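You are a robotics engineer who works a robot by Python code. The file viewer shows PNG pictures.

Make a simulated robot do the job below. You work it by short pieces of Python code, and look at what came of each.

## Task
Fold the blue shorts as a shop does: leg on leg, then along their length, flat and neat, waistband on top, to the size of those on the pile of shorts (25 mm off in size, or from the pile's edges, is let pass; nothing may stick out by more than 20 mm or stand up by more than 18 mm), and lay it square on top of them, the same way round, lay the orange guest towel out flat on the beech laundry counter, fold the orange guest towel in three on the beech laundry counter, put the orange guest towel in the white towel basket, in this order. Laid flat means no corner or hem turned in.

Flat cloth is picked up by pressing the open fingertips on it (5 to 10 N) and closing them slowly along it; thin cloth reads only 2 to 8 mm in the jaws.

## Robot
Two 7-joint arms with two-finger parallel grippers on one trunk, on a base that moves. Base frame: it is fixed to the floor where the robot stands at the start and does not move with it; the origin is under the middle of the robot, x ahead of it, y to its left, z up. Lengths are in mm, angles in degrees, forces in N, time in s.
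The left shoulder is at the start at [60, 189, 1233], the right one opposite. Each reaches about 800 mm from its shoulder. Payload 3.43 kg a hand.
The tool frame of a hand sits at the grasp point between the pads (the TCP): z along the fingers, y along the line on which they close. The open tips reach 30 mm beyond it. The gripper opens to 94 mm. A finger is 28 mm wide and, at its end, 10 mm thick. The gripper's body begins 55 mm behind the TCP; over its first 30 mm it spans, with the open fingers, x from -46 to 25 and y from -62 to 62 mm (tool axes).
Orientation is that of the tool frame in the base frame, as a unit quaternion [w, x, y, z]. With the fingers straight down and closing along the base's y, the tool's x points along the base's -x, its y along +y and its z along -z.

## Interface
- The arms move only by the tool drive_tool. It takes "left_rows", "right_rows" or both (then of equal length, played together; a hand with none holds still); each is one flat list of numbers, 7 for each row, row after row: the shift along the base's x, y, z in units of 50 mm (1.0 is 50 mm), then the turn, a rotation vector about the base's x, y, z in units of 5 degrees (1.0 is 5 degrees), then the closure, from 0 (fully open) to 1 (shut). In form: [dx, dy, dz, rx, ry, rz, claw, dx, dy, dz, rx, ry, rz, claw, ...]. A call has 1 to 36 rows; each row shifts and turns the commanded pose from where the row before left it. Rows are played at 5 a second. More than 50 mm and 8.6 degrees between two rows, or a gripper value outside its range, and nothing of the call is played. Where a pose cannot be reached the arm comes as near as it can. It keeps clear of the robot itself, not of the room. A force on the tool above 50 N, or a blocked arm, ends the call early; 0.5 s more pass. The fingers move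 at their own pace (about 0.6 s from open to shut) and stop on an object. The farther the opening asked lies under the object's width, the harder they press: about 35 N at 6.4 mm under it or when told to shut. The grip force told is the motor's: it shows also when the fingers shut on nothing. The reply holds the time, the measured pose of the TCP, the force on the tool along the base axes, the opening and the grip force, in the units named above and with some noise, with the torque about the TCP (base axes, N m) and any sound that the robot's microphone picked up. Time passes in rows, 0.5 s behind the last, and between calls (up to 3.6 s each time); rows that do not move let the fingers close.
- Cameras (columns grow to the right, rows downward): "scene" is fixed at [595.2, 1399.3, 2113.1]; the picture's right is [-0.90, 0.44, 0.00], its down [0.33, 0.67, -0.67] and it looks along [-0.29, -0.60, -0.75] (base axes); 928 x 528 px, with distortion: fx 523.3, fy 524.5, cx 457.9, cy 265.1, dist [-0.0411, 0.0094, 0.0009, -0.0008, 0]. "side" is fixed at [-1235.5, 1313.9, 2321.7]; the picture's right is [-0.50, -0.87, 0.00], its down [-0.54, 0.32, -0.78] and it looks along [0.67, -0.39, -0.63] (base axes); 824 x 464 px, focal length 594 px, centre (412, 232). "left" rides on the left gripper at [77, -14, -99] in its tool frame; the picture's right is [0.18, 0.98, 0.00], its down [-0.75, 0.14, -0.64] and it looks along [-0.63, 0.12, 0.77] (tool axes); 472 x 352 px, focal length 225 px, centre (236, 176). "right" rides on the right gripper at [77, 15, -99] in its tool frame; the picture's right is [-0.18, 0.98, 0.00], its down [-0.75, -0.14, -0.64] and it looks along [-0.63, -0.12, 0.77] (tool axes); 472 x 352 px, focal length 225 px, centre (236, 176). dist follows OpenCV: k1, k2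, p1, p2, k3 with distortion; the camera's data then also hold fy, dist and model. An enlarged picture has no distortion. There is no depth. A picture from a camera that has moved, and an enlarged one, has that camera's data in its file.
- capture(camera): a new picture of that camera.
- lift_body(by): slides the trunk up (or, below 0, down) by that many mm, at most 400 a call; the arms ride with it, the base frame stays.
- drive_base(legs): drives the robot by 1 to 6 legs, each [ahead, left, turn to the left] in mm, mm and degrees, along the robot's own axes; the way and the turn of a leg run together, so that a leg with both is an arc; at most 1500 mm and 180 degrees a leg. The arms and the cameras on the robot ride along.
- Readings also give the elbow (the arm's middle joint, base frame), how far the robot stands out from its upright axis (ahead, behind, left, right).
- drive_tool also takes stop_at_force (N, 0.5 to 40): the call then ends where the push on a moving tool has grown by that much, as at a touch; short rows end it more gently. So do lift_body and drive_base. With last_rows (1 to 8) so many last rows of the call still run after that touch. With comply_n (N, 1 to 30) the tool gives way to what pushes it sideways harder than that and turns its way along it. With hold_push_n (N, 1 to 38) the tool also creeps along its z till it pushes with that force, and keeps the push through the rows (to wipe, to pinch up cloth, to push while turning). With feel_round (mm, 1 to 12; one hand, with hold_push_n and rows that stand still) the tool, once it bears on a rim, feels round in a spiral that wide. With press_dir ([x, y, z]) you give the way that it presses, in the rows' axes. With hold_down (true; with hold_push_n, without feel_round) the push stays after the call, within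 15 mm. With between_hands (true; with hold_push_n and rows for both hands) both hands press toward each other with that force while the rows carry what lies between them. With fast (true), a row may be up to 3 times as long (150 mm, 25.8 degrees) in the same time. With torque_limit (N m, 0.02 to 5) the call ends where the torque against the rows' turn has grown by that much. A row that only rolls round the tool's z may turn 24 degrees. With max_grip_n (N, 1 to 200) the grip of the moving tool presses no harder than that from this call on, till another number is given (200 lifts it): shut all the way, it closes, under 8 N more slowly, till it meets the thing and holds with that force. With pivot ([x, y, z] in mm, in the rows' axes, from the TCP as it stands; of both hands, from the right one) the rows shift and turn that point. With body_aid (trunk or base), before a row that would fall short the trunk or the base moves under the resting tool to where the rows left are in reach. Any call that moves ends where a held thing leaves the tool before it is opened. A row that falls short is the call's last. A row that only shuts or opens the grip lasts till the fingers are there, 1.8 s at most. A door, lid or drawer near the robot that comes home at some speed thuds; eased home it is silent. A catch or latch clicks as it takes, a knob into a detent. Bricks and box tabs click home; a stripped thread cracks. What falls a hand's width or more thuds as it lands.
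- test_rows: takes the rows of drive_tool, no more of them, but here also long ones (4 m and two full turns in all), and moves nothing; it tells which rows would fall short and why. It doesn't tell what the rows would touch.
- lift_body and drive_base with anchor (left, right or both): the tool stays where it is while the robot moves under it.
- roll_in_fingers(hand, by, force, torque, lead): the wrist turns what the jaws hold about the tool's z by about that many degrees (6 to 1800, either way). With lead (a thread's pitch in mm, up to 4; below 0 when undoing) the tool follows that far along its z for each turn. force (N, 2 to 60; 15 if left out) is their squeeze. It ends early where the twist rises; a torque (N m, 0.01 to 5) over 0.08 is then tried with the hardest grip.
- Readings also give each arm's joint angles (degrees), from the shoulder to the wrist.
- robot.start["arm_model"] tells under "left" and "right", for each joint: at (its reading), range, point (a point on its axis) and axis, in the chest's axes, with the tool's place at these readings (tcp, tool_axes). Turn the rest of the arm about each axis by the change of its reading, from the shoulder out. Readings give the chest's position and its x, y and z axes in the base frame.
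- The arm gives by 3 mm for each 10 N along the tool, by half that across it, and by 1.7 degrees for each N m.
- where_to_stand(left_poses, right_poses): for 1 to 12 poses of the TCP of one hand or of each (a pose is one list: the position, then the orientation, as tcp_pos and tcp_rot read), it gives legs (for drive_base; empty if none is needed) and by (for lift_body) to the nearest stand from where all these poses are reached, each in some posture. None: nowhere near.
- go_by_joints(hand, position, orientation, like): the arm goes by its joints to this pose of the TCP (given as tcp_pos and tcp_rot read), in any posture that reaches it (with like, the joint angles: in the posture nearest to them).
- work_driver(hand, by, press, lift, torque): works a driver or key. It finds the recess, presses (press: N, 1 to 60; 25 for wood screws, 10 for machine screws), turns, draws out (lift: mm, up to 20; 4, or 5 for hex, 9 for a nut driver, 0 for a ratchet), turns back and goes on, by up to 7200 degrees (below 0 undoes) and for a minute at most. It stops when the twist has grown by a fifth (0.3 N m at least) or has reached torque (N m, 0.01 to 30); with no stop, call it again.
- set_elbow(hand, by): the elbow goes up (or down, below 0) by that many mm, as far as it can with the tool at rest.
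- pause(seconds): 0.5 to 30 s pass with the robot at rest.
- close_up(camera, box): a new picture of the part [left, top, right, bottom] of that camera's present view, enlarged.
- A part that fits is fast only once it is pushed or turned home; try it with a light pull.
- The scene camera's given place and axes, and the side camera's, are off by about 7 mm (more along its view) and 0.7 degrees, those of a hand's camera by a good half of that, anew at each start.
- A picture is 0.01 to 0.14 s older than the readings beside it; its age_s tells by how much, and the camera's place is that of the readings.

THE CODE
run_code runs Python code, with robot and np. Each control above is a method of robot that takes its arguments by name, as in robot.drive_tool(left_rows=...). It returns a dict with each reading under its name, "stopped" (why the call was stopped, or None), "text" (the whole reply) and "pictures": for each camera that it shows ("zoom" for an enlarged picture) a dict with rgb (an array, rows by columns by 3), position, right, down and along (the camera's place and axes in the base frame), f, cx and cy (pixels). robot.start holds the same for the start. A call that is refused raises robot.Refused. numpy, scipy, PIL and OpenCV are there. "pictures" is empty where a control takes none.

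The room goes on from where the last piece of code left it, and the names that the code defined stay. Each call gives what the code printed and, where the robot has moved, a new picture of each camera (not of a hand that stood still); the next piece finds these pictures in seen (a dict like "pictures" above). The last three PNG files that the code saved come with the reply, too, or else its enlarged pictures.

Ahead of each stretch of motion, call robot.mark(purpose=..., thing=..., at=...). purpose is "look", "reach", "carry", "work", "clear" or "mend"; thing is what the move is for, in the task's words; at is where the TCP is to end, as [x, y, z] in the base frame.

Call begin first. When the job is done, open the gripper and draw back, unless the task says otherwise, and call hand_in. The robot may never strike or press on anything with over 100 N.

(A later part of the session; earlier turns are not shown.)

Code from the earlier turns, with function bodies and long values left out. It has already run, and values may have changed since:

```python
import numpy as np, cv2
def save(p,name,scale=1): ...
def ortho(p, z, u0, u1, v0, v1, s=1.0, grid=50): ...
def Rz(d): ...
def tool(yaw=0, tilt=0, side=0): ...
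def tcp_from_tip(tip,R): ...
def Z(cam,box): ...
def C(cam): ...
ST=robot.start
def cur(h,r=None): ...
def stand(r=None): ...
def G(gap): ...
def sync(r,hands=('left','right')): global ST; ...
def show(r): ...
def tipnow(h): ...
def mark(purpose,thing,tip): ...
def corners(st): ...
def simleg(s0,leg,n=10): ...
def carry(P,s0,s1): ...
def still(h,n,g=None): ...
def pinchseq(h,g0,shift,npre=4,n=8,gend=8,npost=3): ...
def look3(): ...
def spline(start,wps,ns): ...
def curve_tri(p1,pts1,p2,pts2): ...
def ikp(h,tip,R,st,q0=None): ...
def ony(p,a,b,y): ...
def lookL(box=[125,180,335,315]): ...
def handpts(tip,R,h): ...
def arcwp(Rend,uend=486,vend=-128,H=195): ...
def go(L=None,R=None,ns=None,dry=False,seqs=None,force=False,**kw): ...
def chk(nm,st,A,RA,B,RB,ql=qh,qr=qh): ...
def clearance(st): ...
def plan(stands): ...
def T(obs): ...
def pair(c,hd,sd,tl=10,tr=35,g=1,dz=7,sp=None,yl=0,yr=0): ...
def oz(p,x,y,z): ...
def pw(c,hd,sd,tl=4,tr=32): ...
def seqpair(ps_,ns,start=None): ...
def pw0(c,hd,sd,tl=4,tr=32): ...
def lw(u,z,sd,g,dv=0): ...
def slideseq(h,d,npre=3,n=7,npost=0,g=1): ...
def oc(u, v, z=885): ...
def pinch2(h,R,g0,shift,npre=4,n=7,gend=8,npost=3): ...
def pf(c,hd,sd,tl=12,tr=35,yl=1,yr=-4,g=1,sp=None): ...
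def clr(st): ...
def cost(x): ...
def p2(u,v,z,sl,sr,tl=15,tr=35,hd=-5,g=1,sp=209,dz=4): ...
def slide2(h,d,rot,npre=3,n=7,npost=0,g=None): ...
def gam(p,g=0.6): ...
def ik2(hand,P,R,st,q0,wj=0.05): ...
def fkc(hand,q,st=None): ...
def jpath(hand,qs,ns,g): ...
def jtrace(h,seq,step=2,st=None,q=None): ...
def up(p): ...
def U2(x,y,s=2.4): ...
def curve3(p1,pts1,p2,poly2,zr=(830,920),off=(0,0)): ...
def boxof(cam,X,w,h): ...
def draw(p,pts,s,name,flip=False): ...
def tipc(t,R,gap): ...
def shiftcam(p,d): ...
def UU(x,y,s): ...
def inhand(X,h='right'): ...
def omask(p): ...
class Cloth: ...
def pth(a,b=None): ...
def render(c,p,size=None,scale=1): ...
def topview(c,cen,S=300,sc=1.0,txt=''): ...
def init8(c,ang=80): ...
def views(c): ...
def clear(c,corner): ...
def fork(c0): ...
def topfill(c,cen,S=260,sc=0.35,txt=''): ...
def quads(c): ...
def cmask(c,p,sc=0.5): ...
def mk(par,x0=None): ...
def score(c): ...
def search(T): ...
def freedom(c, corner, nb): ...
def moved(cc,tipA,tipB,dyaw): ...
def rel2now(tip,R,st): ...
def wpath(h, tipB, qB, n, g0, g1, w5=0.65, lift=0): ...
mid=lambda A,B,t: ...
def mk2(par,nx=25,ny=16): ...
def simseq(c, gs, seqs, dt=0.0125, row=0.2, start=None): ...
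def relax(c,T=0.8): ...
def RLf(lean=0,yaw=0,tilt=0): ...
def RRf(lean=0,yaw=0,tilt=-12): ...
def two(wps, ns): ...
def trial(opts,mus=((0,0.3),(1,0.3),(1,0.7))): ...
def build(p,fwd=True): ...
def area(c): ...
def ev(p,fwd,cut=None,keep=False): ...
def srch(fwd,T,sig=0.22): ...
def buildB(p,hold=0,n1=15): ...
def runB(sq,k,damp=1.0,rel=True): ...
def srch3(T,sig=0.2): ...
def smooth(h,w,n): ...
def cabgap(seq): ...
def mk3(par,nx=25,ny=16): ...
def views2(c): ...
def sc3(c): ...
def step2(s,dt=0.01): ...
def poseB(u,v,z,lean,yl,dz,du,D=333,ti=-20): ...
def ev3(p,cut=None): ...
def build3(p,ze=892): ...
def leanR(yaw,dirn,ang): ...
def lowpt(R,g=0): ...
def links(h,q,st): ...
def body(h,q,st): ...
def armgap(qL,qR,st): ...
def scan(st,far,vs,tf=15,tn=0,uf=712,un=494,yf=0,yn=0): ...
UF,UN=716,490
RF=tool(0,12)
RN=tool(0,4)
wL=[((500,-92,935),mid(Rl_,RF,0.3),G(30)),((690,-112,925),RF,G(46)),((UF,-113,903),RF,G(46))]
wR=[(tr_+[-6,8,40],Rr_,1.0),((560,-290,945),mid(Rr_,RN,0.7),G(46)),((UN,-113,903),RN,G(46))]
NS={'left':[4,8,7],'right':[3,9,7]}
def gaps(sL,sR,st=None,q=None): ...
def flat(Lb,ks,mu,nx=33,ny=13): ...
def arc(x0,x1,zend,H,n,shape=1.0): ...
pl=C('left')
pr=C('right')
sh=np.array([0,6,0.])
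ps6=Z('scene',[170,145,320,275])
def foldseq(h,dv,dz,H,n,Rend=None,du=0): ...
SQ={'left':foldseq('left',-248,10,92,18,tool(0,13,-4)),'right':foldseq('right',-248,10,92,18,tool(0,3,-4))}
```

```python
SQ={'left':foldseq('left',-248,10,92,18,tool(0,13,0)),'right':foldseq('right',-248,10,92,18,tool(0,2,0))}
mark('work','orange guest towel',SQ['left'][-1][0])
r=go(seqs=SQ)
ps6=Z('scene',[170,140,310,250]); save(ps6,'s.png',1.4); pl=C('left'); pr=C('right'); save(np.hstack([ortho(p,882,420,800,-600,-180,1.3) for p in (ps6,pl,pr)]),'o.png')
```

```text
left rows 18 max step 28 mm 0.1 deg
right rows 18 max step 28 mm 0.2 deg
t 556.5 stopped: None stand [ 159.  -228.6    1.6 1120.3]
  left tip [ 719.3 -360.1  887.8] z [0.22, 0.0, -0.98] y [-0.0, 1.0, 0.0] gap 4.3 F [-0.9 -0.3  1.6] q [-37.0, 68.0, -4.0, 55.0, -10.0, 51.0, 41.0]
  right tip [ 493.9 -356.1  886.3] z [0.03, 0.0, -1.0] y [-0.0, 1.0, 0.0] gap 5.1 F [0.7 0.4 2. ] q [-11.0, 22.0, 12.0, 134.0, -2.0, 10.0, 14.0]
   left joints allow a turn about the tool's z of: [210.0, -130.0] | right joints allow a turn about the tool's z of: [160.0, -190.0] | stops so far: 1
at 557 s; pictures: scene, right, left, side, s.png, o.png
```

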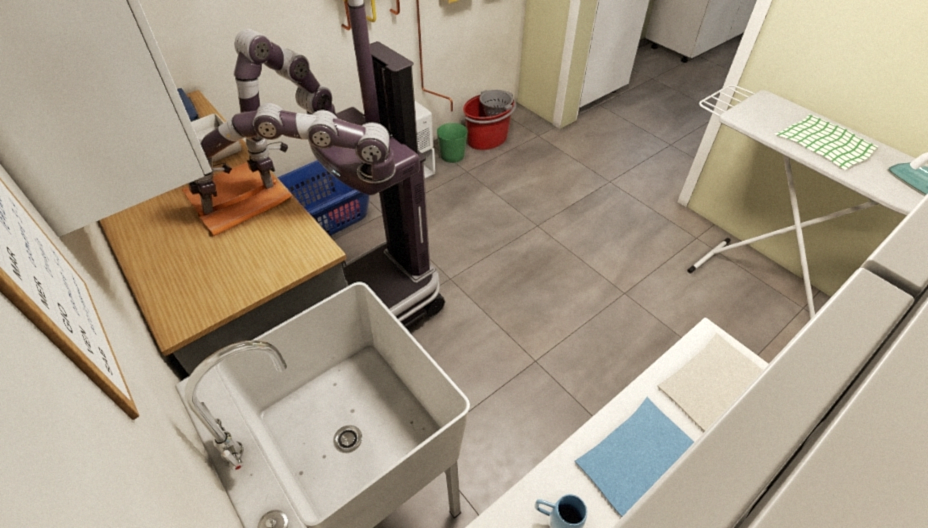

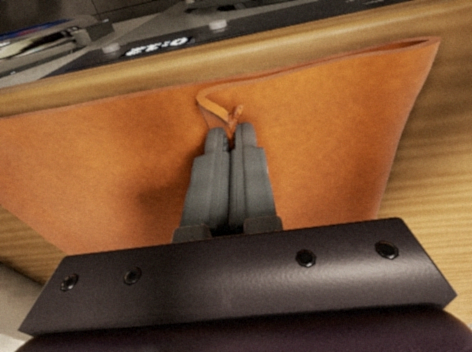

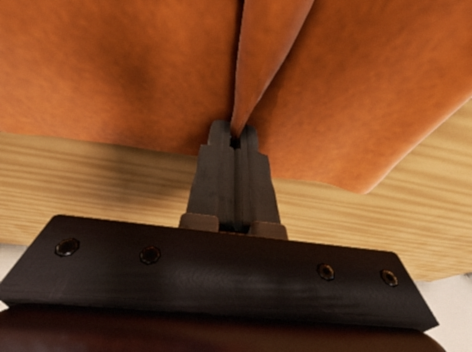

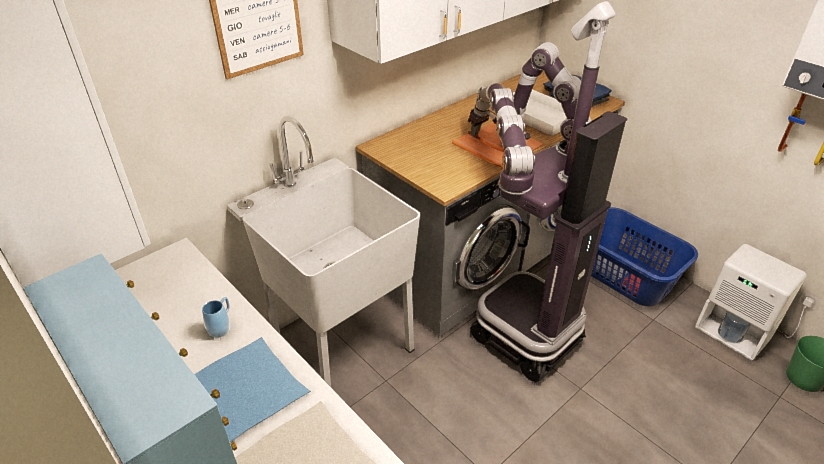

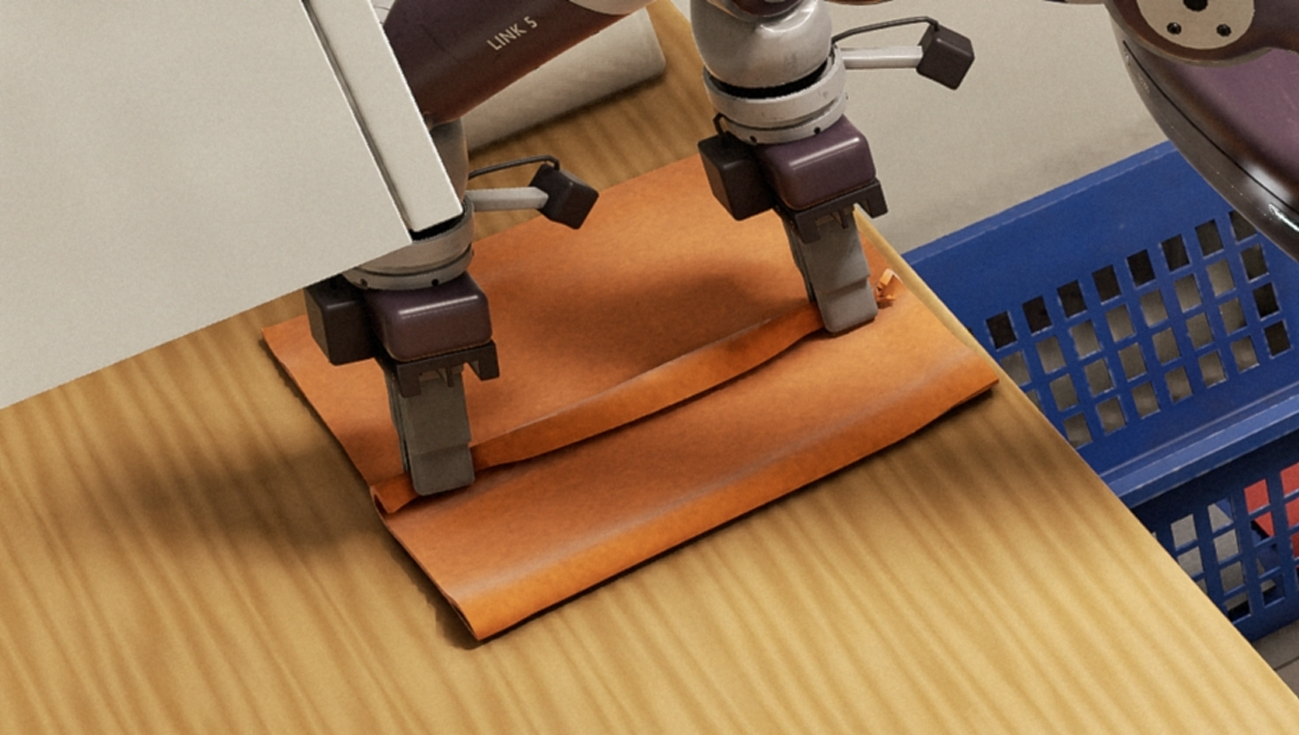

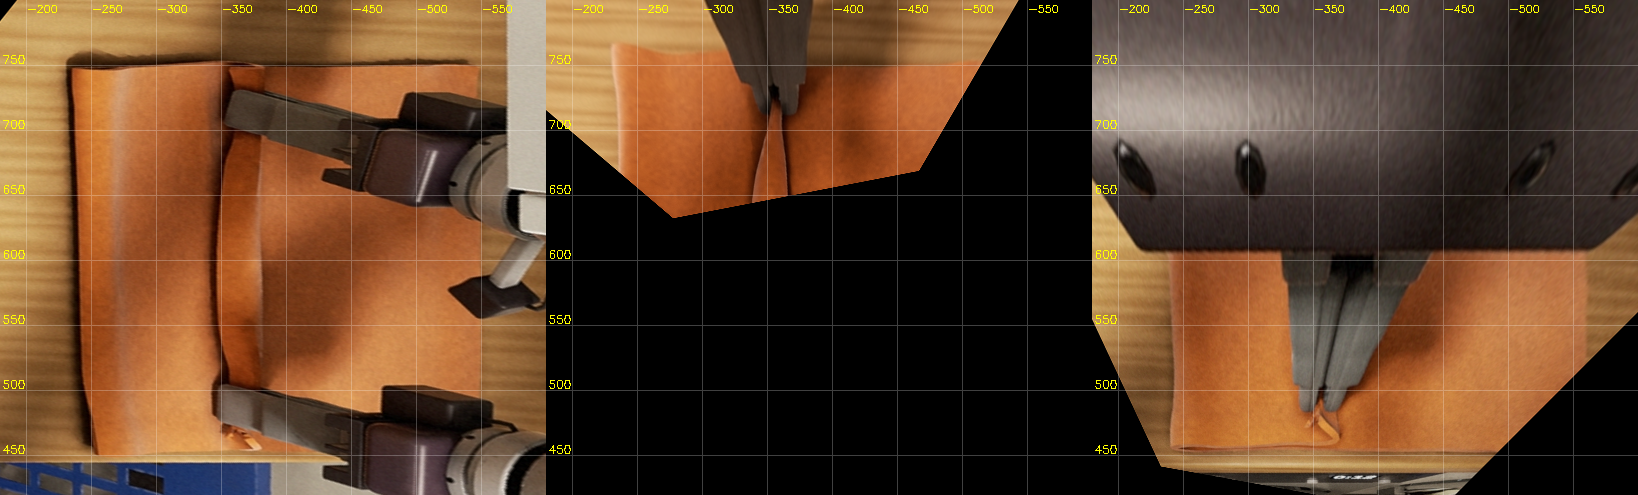

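```python
tl_,Rl_,_=tipnow('left'); tr_,Rr_,_=tipnow('right'); print(tl_,tr_)
RLs=tool(0,15,-7); RRs=tool(0,1,-3)
wL=[(tl_+[0,-10,3],Rl_,G(26)),(tl_+[0,-50,5],RLs,G(26)),(tl_+[-12,-52,45],tool(0,18,-8),G(30))]
wR=[(tr_+[0,-10,3],Rr_,G(26)),(tr_+[0,-50,4],RRs,G(26)),(tr_+[0,-75,45],tool(0,0,-2),G(30))]
ns=[3,4,3]; gaps(spline(tipnow('left'),wL,ns),spline(tipnow('right'),wR,ns))
mark('clear','orange guest towel',tcp_from_tip(*wL[-1][:2]))
r=go(wL,wR,ns)
ps6=Z('scene',[170,140,310,250]); save(ps6,'s.png',1.4); pl=C('left'); pr=C('right'); save(np.hstack([ortho(p,882,420,800,-600,-180,1.3) for p in (ps6,pl,pr)]),'o.png')
```

```text
[ 719.3 -360.1  887.8] [ 493.9 -356.1  886.3]
gap,j6L,j6R,err [(12, 52, 10, 0), (12, 51, 10, 0), (12, 49, 11, 0), (21, 44, 14, 0), (19, 42, 22, 0)]
left rows 10 max step 19 mm 1.9 deg
right rows 10 max step 21 mm 0.8 deg
t 559.6 stopped: None stand [ 159.  -228.6    1.6 1120.1]
  left tip [ 706.9 -410.6  932.5] z [0.31, -0.13, -0.94] y [-0.0, 0.99, -0.13] gap 29.2 F [-0.1  0.6  0.2] q [-41.0, 60.0, -2.0, 62.0, -9.0, 42.0, 46.0]
  right tip [ 493.1 -429.6  930.9] z [0.0, -0.03, -1.0] y [0.01, 1.0, -0.03] gap 29.2 F [-0.2 -0.1 -0.1] q [3.0, 16.0, 8.0, 135.0, -5.0, 22.0, 4.0]
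   left joints allow a turn about the tool's z of: [210.0, -120.0] | right joints allow a turn about the tool's z of: [160.0, -170.0] | stops so far: 1
at 560 s; pictures: scene, right, left, side, s.png, o.png
```

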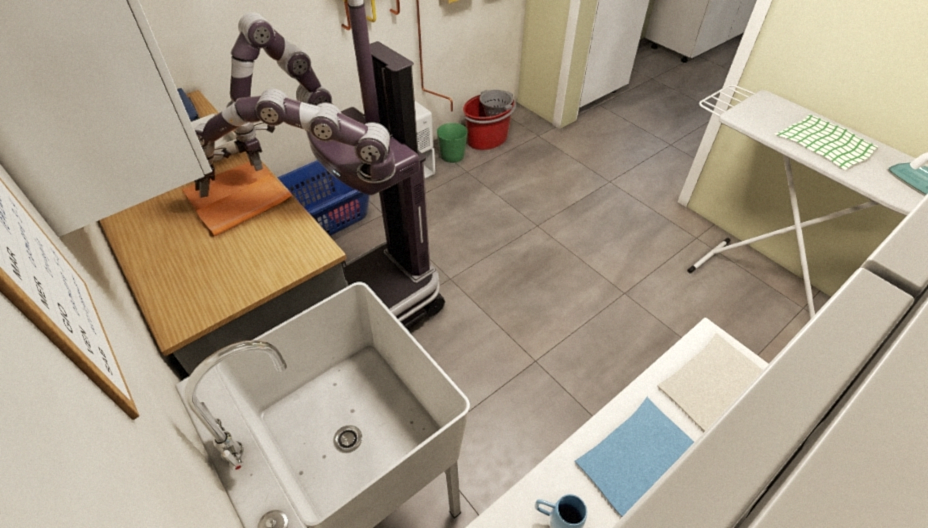

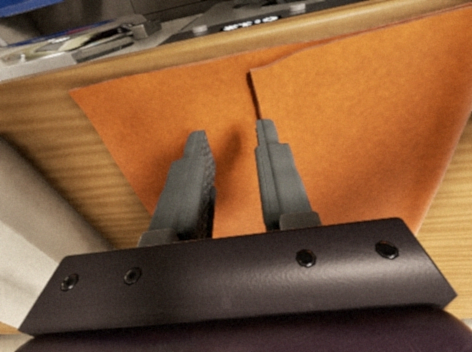

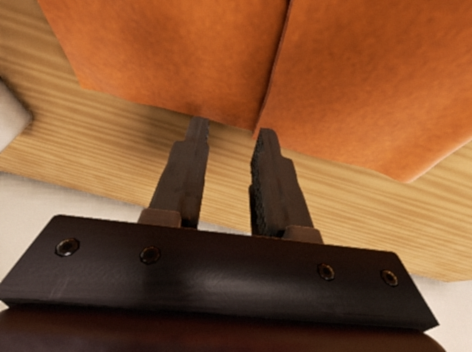

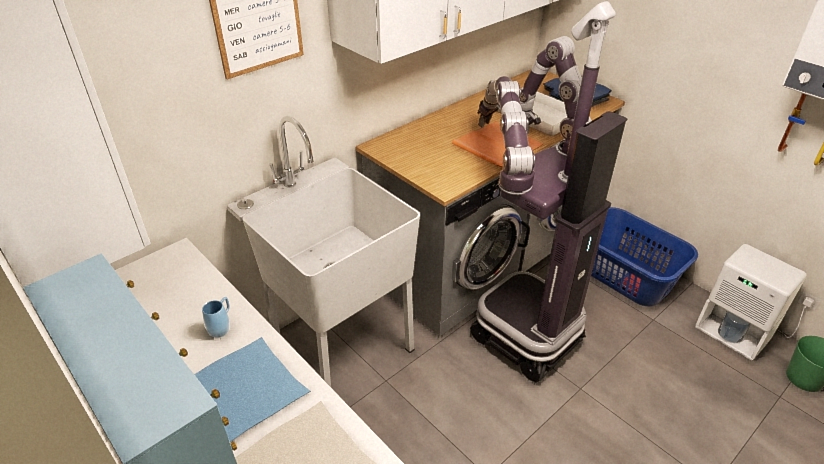

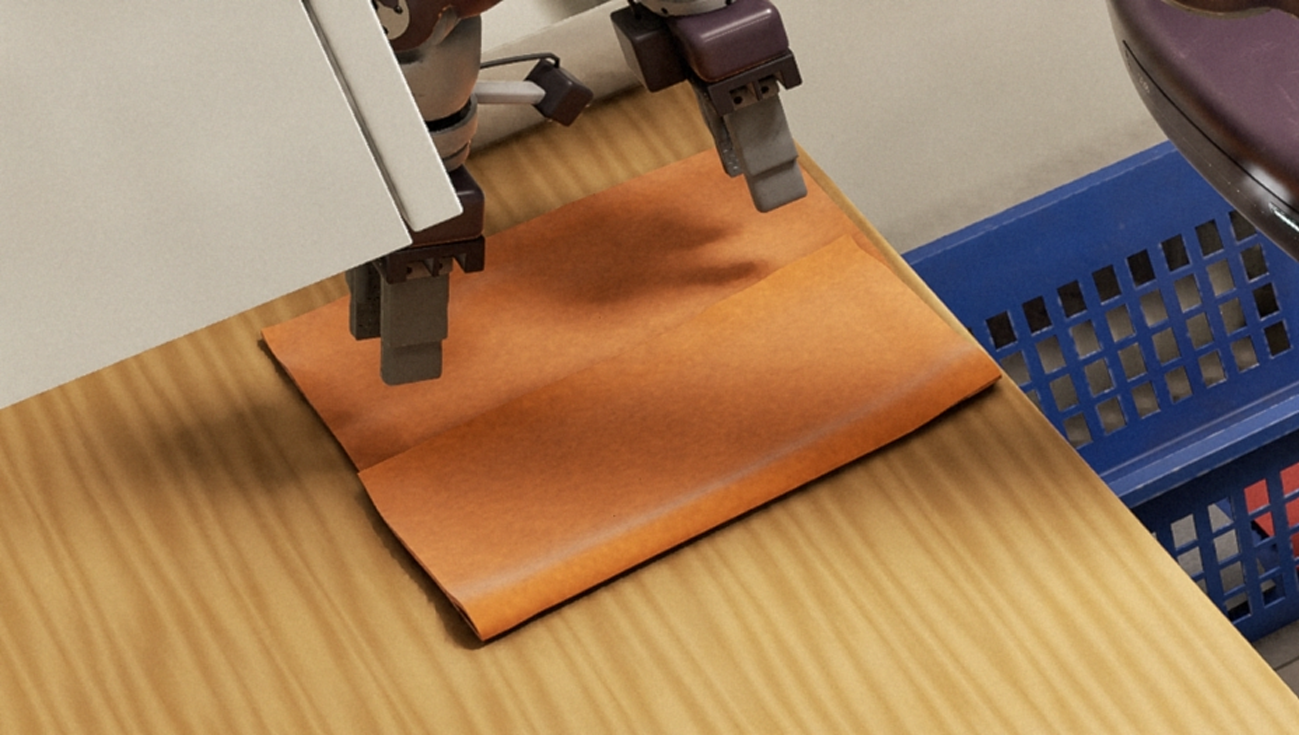

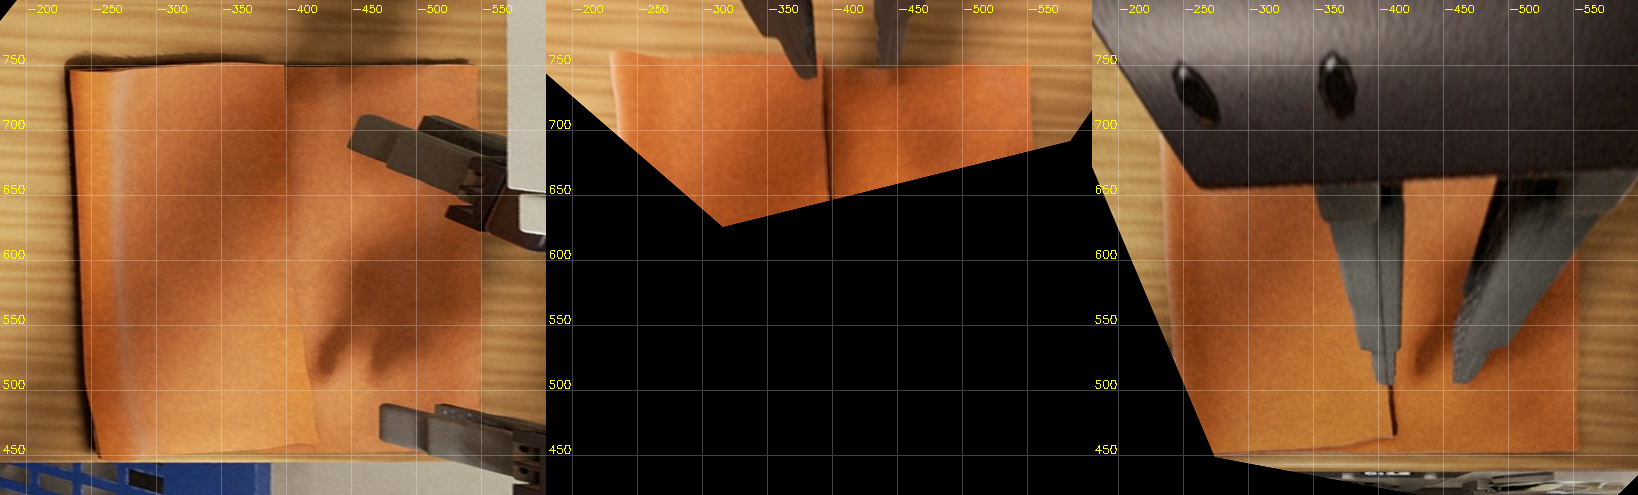

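```python
RLp=tool(0,14,-3); RRp=tool(0,0,0)
wL=[((712,-375,903),RLp,G(16)),((714,-362,887.5),RLp,G(16))]; wR=[((496,-392,903),RRp,G(16)),((497,-376,885.5),RRp,G(16))]
mark('mend','orange guest towel',tcp_from_tip((497,-356,884),RRp))
r=go(wL,wR,[3,3])
r=go(seqs={'left':slide2('left',(-4,7,0),2.5,npre=4,n=5),'right':slide2('right',(-4,20,0),2.5,npre=4,n=5)},hold_push_n=3,press_dir=[0,0,-1])
ps6=Z('scene',[170,140,310,250]); save(ps6,'s.png',1.4); pl=C('left'); pr=C('right'); save(np.hstack([ortho(p,882,420,800,-600,-180,1.3) for p in (ps6,pl,pr)]),'o.png')
```

```text
left rows 6 max step 18 mm 2.1 deg
right rows 6 max step 18 mm 0.6 deg
t 561.2 stopped: None stand [ 159.  -228.6    1.6 1120.2]
  left tip [ 713.6 -361.6  887.4] z [0.24, -0.05, -0.97] y [-0.0, 1.0, -0.06] gap 16.0 F [-0.2  0.3  0.3] q [-37.0, 62.0, -0.0, 61.0, -8.0, 43.0, 41.0]
  right tip [ 497.  -376.   885.6] z [-0.01, -0.0, -1.0] y [0.0, 1.0, -0.0] gap 16.4 F [-0.5 -0.5  0.2] q [-7.0, 23.0, 12.0, 132.0, -0.0, 13.0, 9.0]
   left joints allow a turn about the tool's z of: [210.0, -130.0] | right joints allow a turn about the tool's z of: [160.0, -180.0] | stops so far: 1
left rows 9 max step 2 mm 0.6 deg
right rows 9 max step 5 mm 0.6 deg
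t 563.3 stopped: None stand [ 159.  -228.7    1.6 1120.2]
  left tip [ 709.8 -354.8  883.4] z [0.24, -0.04, -0.97] y [-0.04, 1.0, -0.06] gap 16.0 F [ 0.1 -0.7  3. ] q [-36.0, 61.0, 1.0, 64.0, -9.0, 42.0, 44.0]
  right tip [ 493.2 -356.7  883.2] z [-0.01, -0.0, -1.0] y [-0.04, 1.0, -0.0] gap 16.4 F [-0.  -1.9  2.9] q [-11.0, 23.0, 12.0, 132.0, -1.0, 13.0, 10.0]
   left joints allow a turn about the tool's z of: [210.0, -120.0] | right joints allow a turn about the tool's z of: [160.0, -180.0] | stops so far: 1
at 563 s; pictures: scene, right, left, side, s.png, o.png
```

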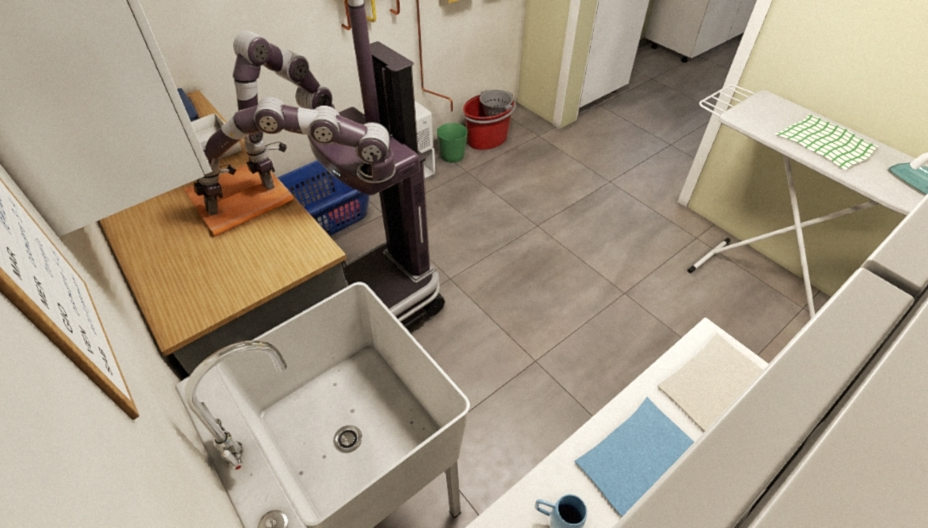

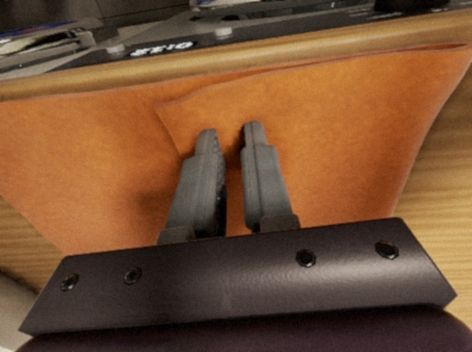

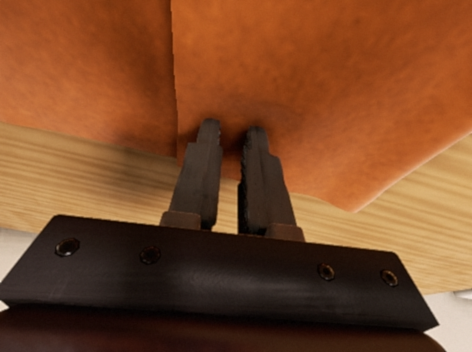

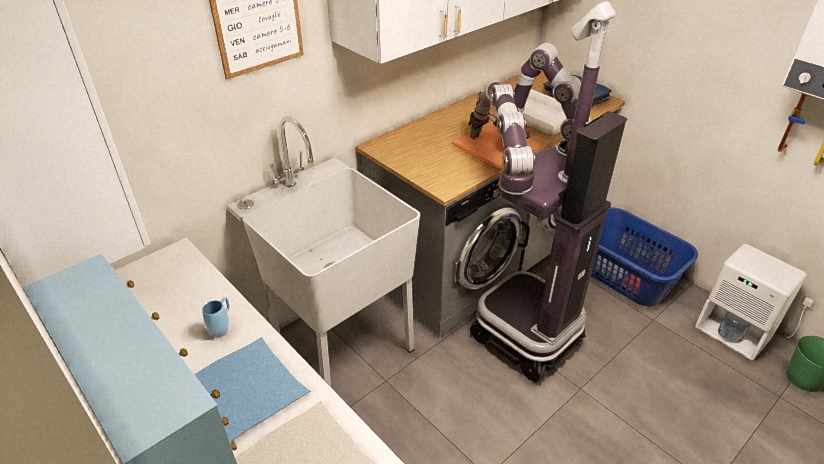

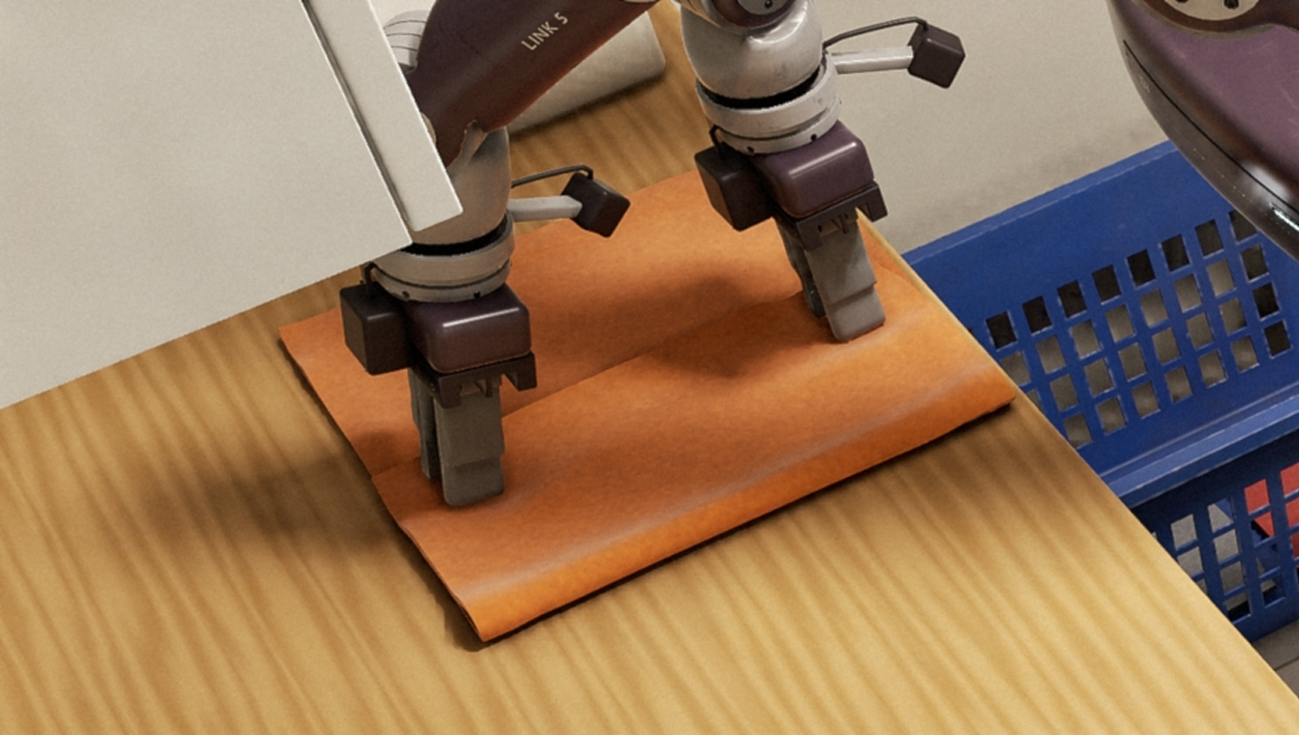

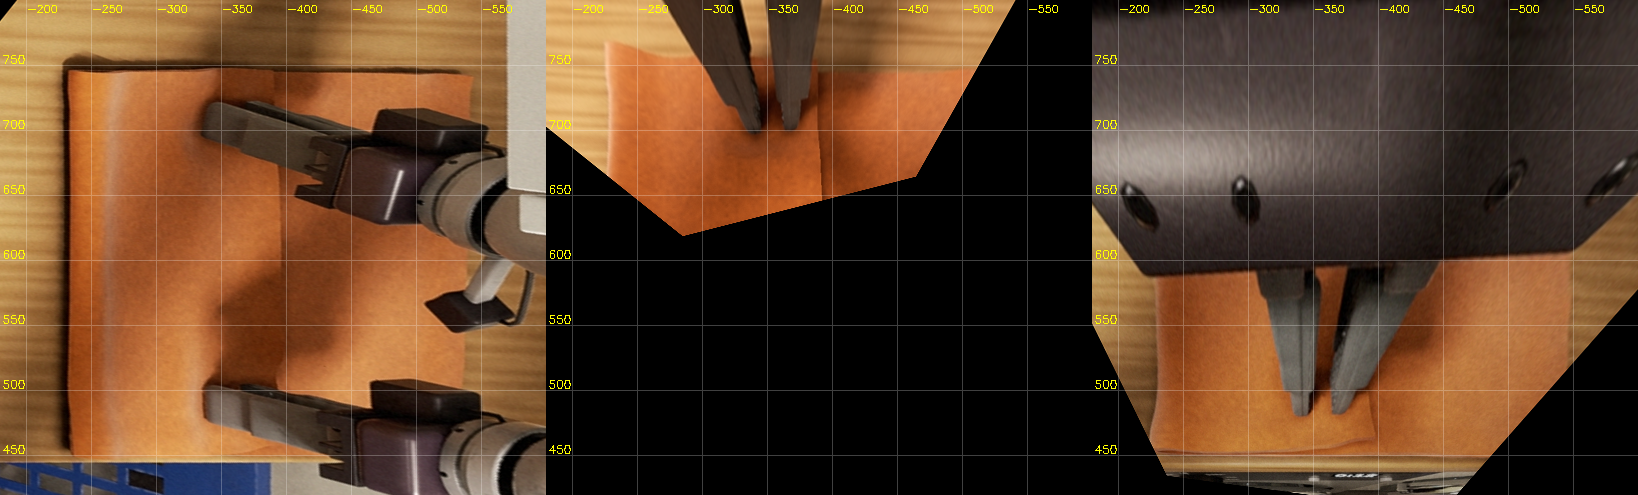

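```python
import inspect
p=Z('scene',[170,140,310,250]); save(p['rgb'],'a.png') if False else None
```

```text
at 563 s; pictures: 998_zoom.png
```

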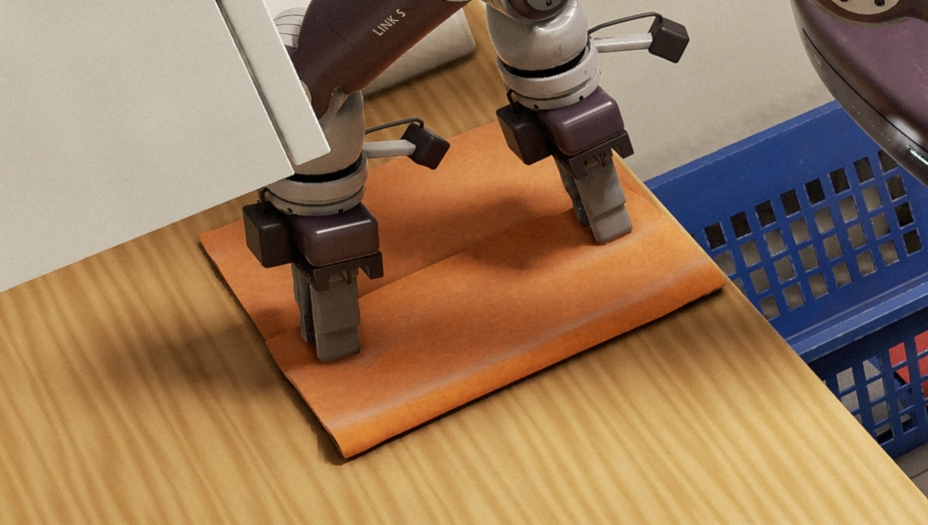

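```python
ps=C('scene'); pd=C('side'); 
pz=Z('side',[400,105,540,190])
save(pz,'a.png')
save(np.vstack([ps['rgb'][:, :824],pd['rgb']]),'b.png')
p=Z('scene',[170,140,310,250])
o1=ortho(p,882,420,800,-600,-180,1.3); o2=ortho(pz,882,420,800,-600,-180,1.3)
save(np.hstack([o1,o2]),'c.png')
show(ST)
```

```text
t 563.3 stopped: None stand [ 159.  -228.7    1.6 1120.2]
  left tip [ 709.8 -354.8  883.4] z [0.24, -0.04, -0.97] y [-0.04, 1.0, -0.06] gap 16.0 F [ 0.1 -0.7  3. ] q [-36.0, 61.0, 1.0, 64.0, -9.0, 42.0, 44.0]
  right tip [ 493.2 -356.7  883.2] z [-0.01, -0.0, -1.0] y [-0.04, 1.0, -0.0] gap 16.4 F [-0.  -1.9  2.9] q [-11.0, 23.0, 12.0, 132.0, -1.0, 13.0, 10.0]
   left joints allow a turn about the tool's z of: [210.0, -120.0] | right joints allow a turn about the tool's z of: [160.0, -180.0] | stops so far: 1
at 563 s; pictures: a.png, b.png, c.png
```

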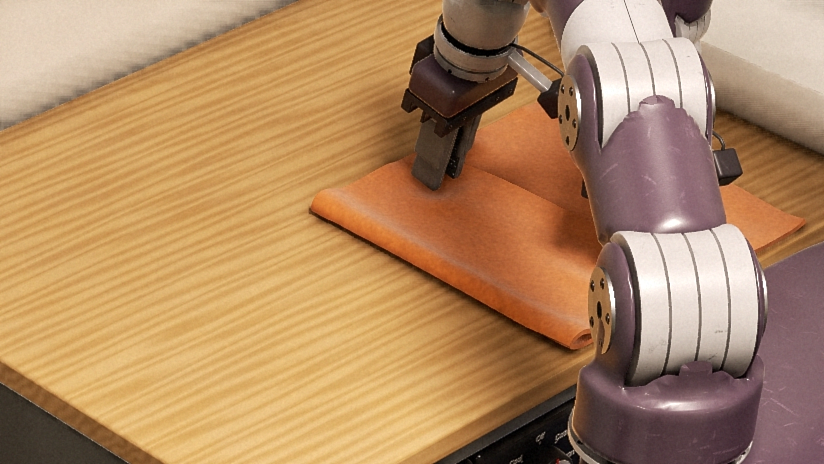

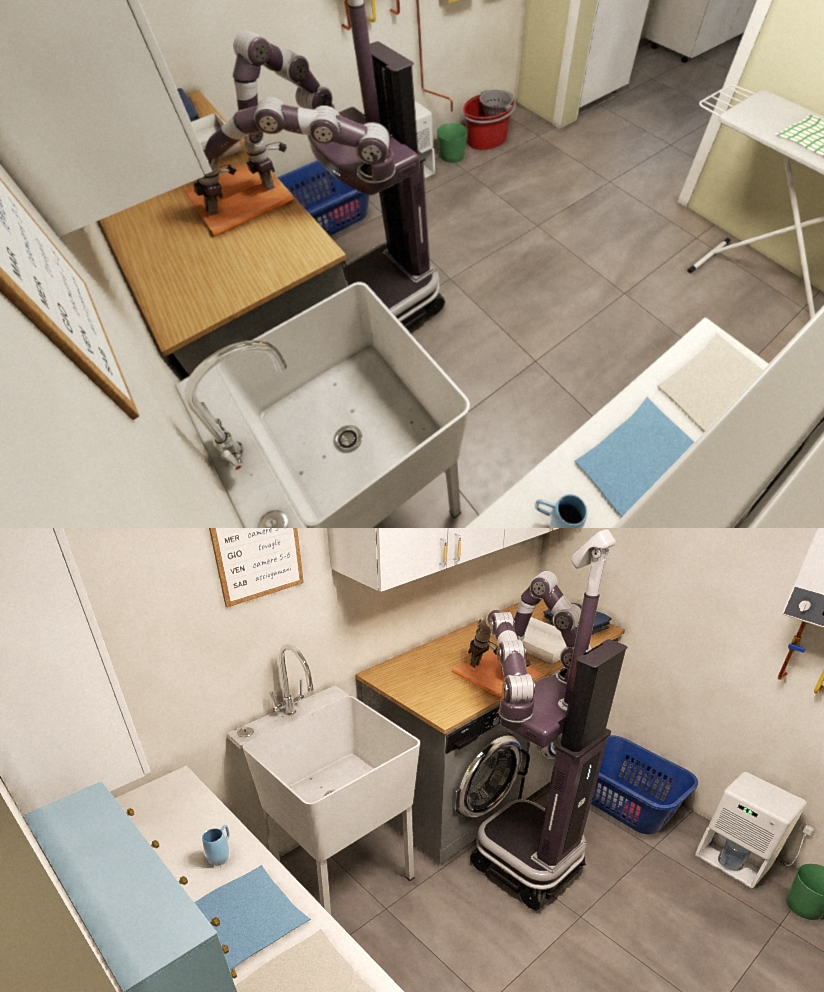

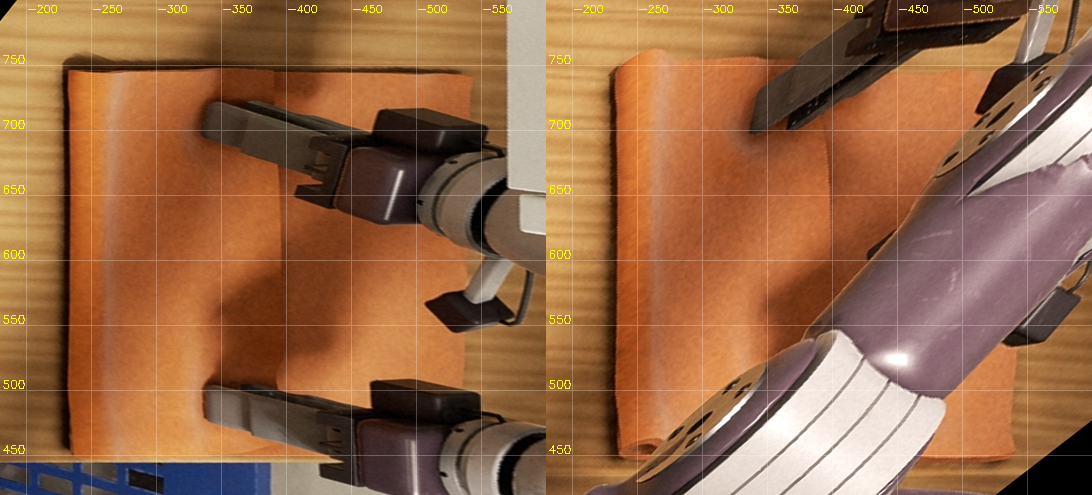

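```python
st=stand()
stB=(159,-365,0,st[3])
scan(stB,'right',[(-530,880),(-500,950),(-400,980),(-300,950),(-265,895)],tf=13,tn=2,uf=712,un=490)
# where the hands must be before the drive so they end above the press spots
def before(tip,R,stA,stB):
    D=Rz(stA[2]-stB[2]); return D@(np.array(tip,float)-[stB[0],stB[1],0])+[stA[0],stA[1],0], D@R
tL,RL=before((572,-335,925),tool(0,2),st,stB); tR,RR=before((572,-500,925),tool(0,2),st,stB)
print(tL,tR)
L=[((708,-348,912),tipnow('left')[1],G(24)),((668,-235,932),mid(tipnow('left')[1],RL,0.5),G(40)),(tL,RL,G(46))]
R_=[((494,-357,910),tipnow('right')[1],G(24)),((515,-362,925),mid(tipnow('right')[1],RR,0.4),G(40)),(tR,RR,G(46))]
sL=spline(tipnow('left'),L,[3,5,5]); sR=spline(tipnow('right'),R_,[3,5,5])
gaps(sL,sR); go(seqs={'left':sL,'right':sR},dry=True)
legs=plan([stB])
```

```text
[159, -365, 0, 1120] right e0 gap-10 j6 22/34 j4 97/97 | e0 gap2 j6 32/41 j4 96/103 | e0 gap7 j6 40/37 j4 88/119 | e0 gap15 j6 45/25 j4 75/132 | e0 gap12 j6 42/12 j4 69/136
[ 571.  -187.2  925. ] [ 575.6 -352.1  925. ]
gap,j6L,j6R,err [(11, 43, 16, 0), (22, 44, 19, 0), (24, 41, 21, 0), (44, 38, 22, 0), (50, 35, 24, 0), (30, 32, 27, 0)]
{'left': [30.7, 1.2], 'right': [15.4, 0.3]} every row is in reach
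[  -2. -136.   -2.] ('door1', 22) end ('door1', 24)
at 563 s; pictures: scene, side
```

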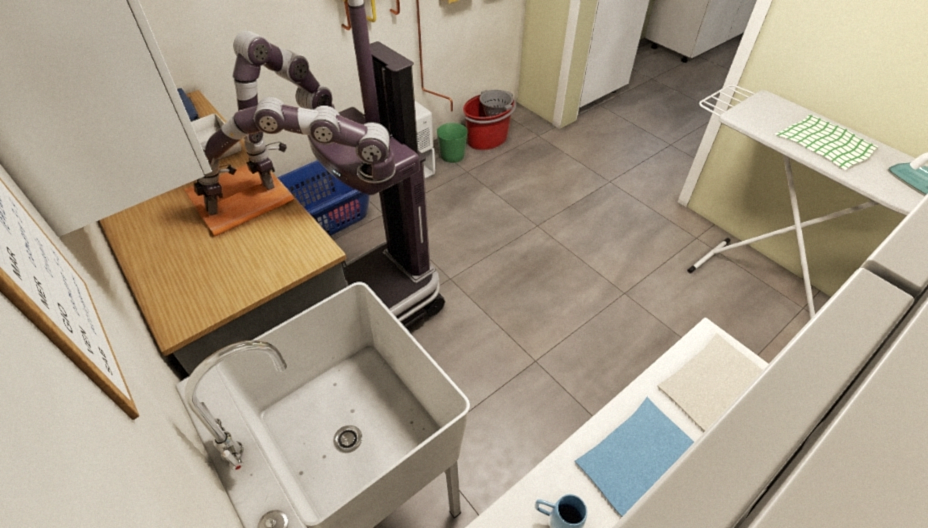

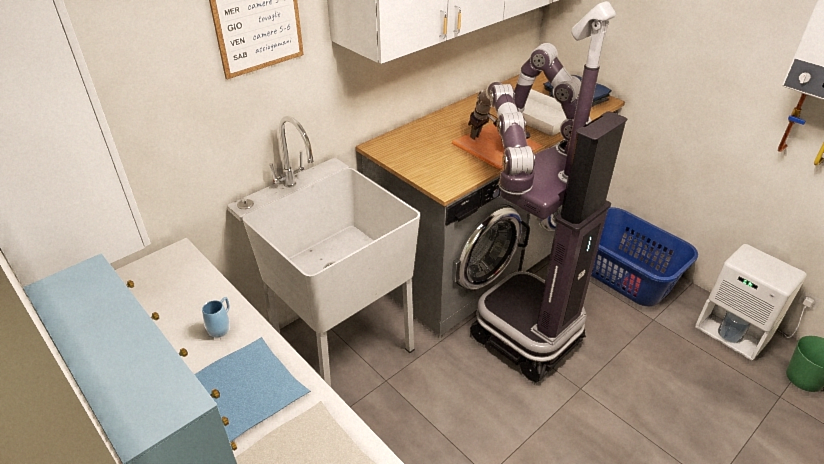

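```python
for v in (-365,-385,-405):
    for tf,tn in ((13,2),(11,0),(15,0)):
        print(tf,tn,end=' '); scan((159,v,0,1120),'right',[(-530,880),(-500,950),(-400,980),(-300,950),(-250,895)],tf=tf,tn=tn,uf=712,un=487)
```

```text
13 2 [159, -365, 0, 1120] right e0 gap-11 j6 22/34 j4 97/97 | e0 gap1 j6 32/40 j4 96/103 | e0 gap9 j6 41/37 j4 88/120 | e0 gap17 j6 45/25 j4 75/133 | e0 gap14 j6 44/11 j4 66/138
11 0 [159, -365, 0, 1120] right e0 gap-10 j6 25/36 j4 95/96 | e0 gap0 j6 35/42 j4 93/102 | e0 gap6 j6 44/39 j4 85/118 | e0 gap15 j6 48/27 j4 73/131 | e0 gap14 j6 48/14 j4 63/136
15 0 [159, -365, 0, 1120] right e0 gap-6 j6 18/36 j4 99/96 | e0 gap4 j6 28/42 j4 98/102 | e0 gap1 j6 37/39 j4 90/118 | e0 gap9 j6 42/27 j4 78/131 | e0 gap7 j6 41/14 j4 68/136
13 2 [159, -385, 0, 1120] right e0 gap-7 j6 22/31 j4 96/102 | e0 gap5 j6 32/38 j4 95/107 | e0 gap10 j6 42/36 j4 86/122 | e0 gap17 j6 47/24 j4 71/135 | e0 gap16 j6 48/10 j4 60/139
11 0 [159, -385, 0, 1120] right e0 gap-6 j6 26/33 j4 94/100 | e0 gap4 j6 36/40 j4 93/106 | e0 gap7 j6 45/38 j4 83/121 | e0 gap14 j6 50/27 j4 69/133 | e0 gap15 j6 51/13 j4 57/137
15 0 [159, -385, 0, 1120] right e0 gap-3 j6 19/33 j4 99/100 | e0 gap5 j6 29/40 j4 97/106 | e0 gap1 j6 39/38 j4 88/121 | e0 gap9 j6 44/27 j4 74/133 | e0 gap7 j6 44/13 j4 63/137
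13 2 [159, -405, 0, 1120] right e0 gap-3 j6 23/29 j4 96/106 | e0 gap8 j6 33/36 j4 94/111 | e0 gap10 j6 43/34 j4 83/125 | e0 gap17 j6 50/23 j4 67/136 | e0 gap17 j6 51/9 j4 54/139
11 0 [159, -405, 0, 1120] right e0 gap-3 j6 26/31 j4 94/104 | e0 gap6 j6 36/38 j4 91/109 | e0 gap7 j6 47/37 j4 81/124 | e0 gap14 j6 52/26 j4 66/135 | e3 gap16 j6 52/13 j4 57/138
15 0 [159, -405, 0, 1120] right e0 gap0 j6 19/31 j4 98/104 | e0 gap6 j6 30/38 j4 96/109 | e0 gap2 j6 40/37 j4 86/124 | e0 gap8 j6 46/26 j4 70/135 | e0 gap7 j6 48/13 j4 58/138
at 563 s; pictures: none, as the robot has not moved
```

```python
stB=(159,-387,0,st[3])
tL,RL=before((572,-335,925),tool(0,1),st,stB); tR,RR=before((572,-500,925),tool(0,1),st,stB)
L=[((708,-348,912),tipnow('left')[1],G(24)),((668,-228,932),mid(tipnow('left')[1],RL,0.5),G(40)),(tL,RL,G(46))]
R_=[((494,-357,910),tipnow('right')[1],G(24)),((515,-353,925),mid(tipnow('right')[1],RR,0.4),G(40)),(tR,RR,G(46))]
sL=spline(tipnow('left'),L,[3,5,5]); sR=spline(tipnow('right'),R_,[3,5,5])
gaps(sL,sR)
mark('reach','orange guest towel',(572,-335,955))
r=go(seqs={'left':sL,'right':sR})
if r['stopped'] is None:
    legs=plan([stB]); r=robot.drive_base(legs=[[float(x) for x in l] for l in legs]); sync(r); show(r)
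p=Z('scene',[170,140,310,250]); pz=Z('side',[420,105,560,190])
save(np.hstack([ortho(p,882,420,800,-600,-180,1.3),ortho(pz,882,420,800,-600,-180,1.3)]),'c.png'); save(p,'a.png')
```

```text
gap,j6L,j6R,err [(11, 43, 16, 0), (21, 44, 19, 0), (23, 41, 21, 0), (43, 39, 23, 0), (50, 35, 26, 0), (30, 32, 29, 0)]
left rows 13 max step 32 mm 1.3 deg
right rows 13 max step 16 mm 0.2 deg
t 567.2 stopped: None stand [ 159.  -228.6    1.6 1120.1]
  left tip [ 571.  -164.9  923.4] z [0.02, 0.0, -1.0] y [-0.03, 1.0, 0.0] gap 47.2 F [-0.4  0.1  0.2] q [-22.0, 26.0, 14.0, 107.0, -1.0, 33.0, 23.0]
  right tip [ 575.  -330.   924.7] z [0.02, 0.0, -1.0] y [-0.03, 1.0, -0.0] gap 46.0 F [-0.5 -0.5  0.1] q [-12.0, 28.0, 5.0, 116.0, -0.0, 30.0, 12.0]
   left joints allow a turn about the tool's z of: [190.0, -150.0] | right joints allow a turn about the tool's z of: [160.0, -180.0] | stops so far: 1
[  -2. -158.   -2.] ('door1', 22) end ('door1', 24)
t 569.3 stopped: None stand [ 158.3 -387.3   -0.3 1120.2]
  left tip [ 572.  -339.2  923.6] z [0.02, 0.0, -1.0] y [0.01, 1.0, 0.0] gap 47.2 F [-0.3  0.1  0.6] q [-22.0, 26.0, 14.0, 107.0, -1.0, 33.0, 23.0]
  right tip [ 570.8 -504.4  924.8] z [0.02, 0.0, -1.0] y [-0.0, 1.0, 0.0] gap 46.0 F [-0.3 -0.3  0. ] q [-12.0, 28.0, 5.0, 116.0, -0.0, 30.0, 12.0]
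   stops so far: 1
at 569 s; pictures: scene, right, left, side, c.png, a.png
```

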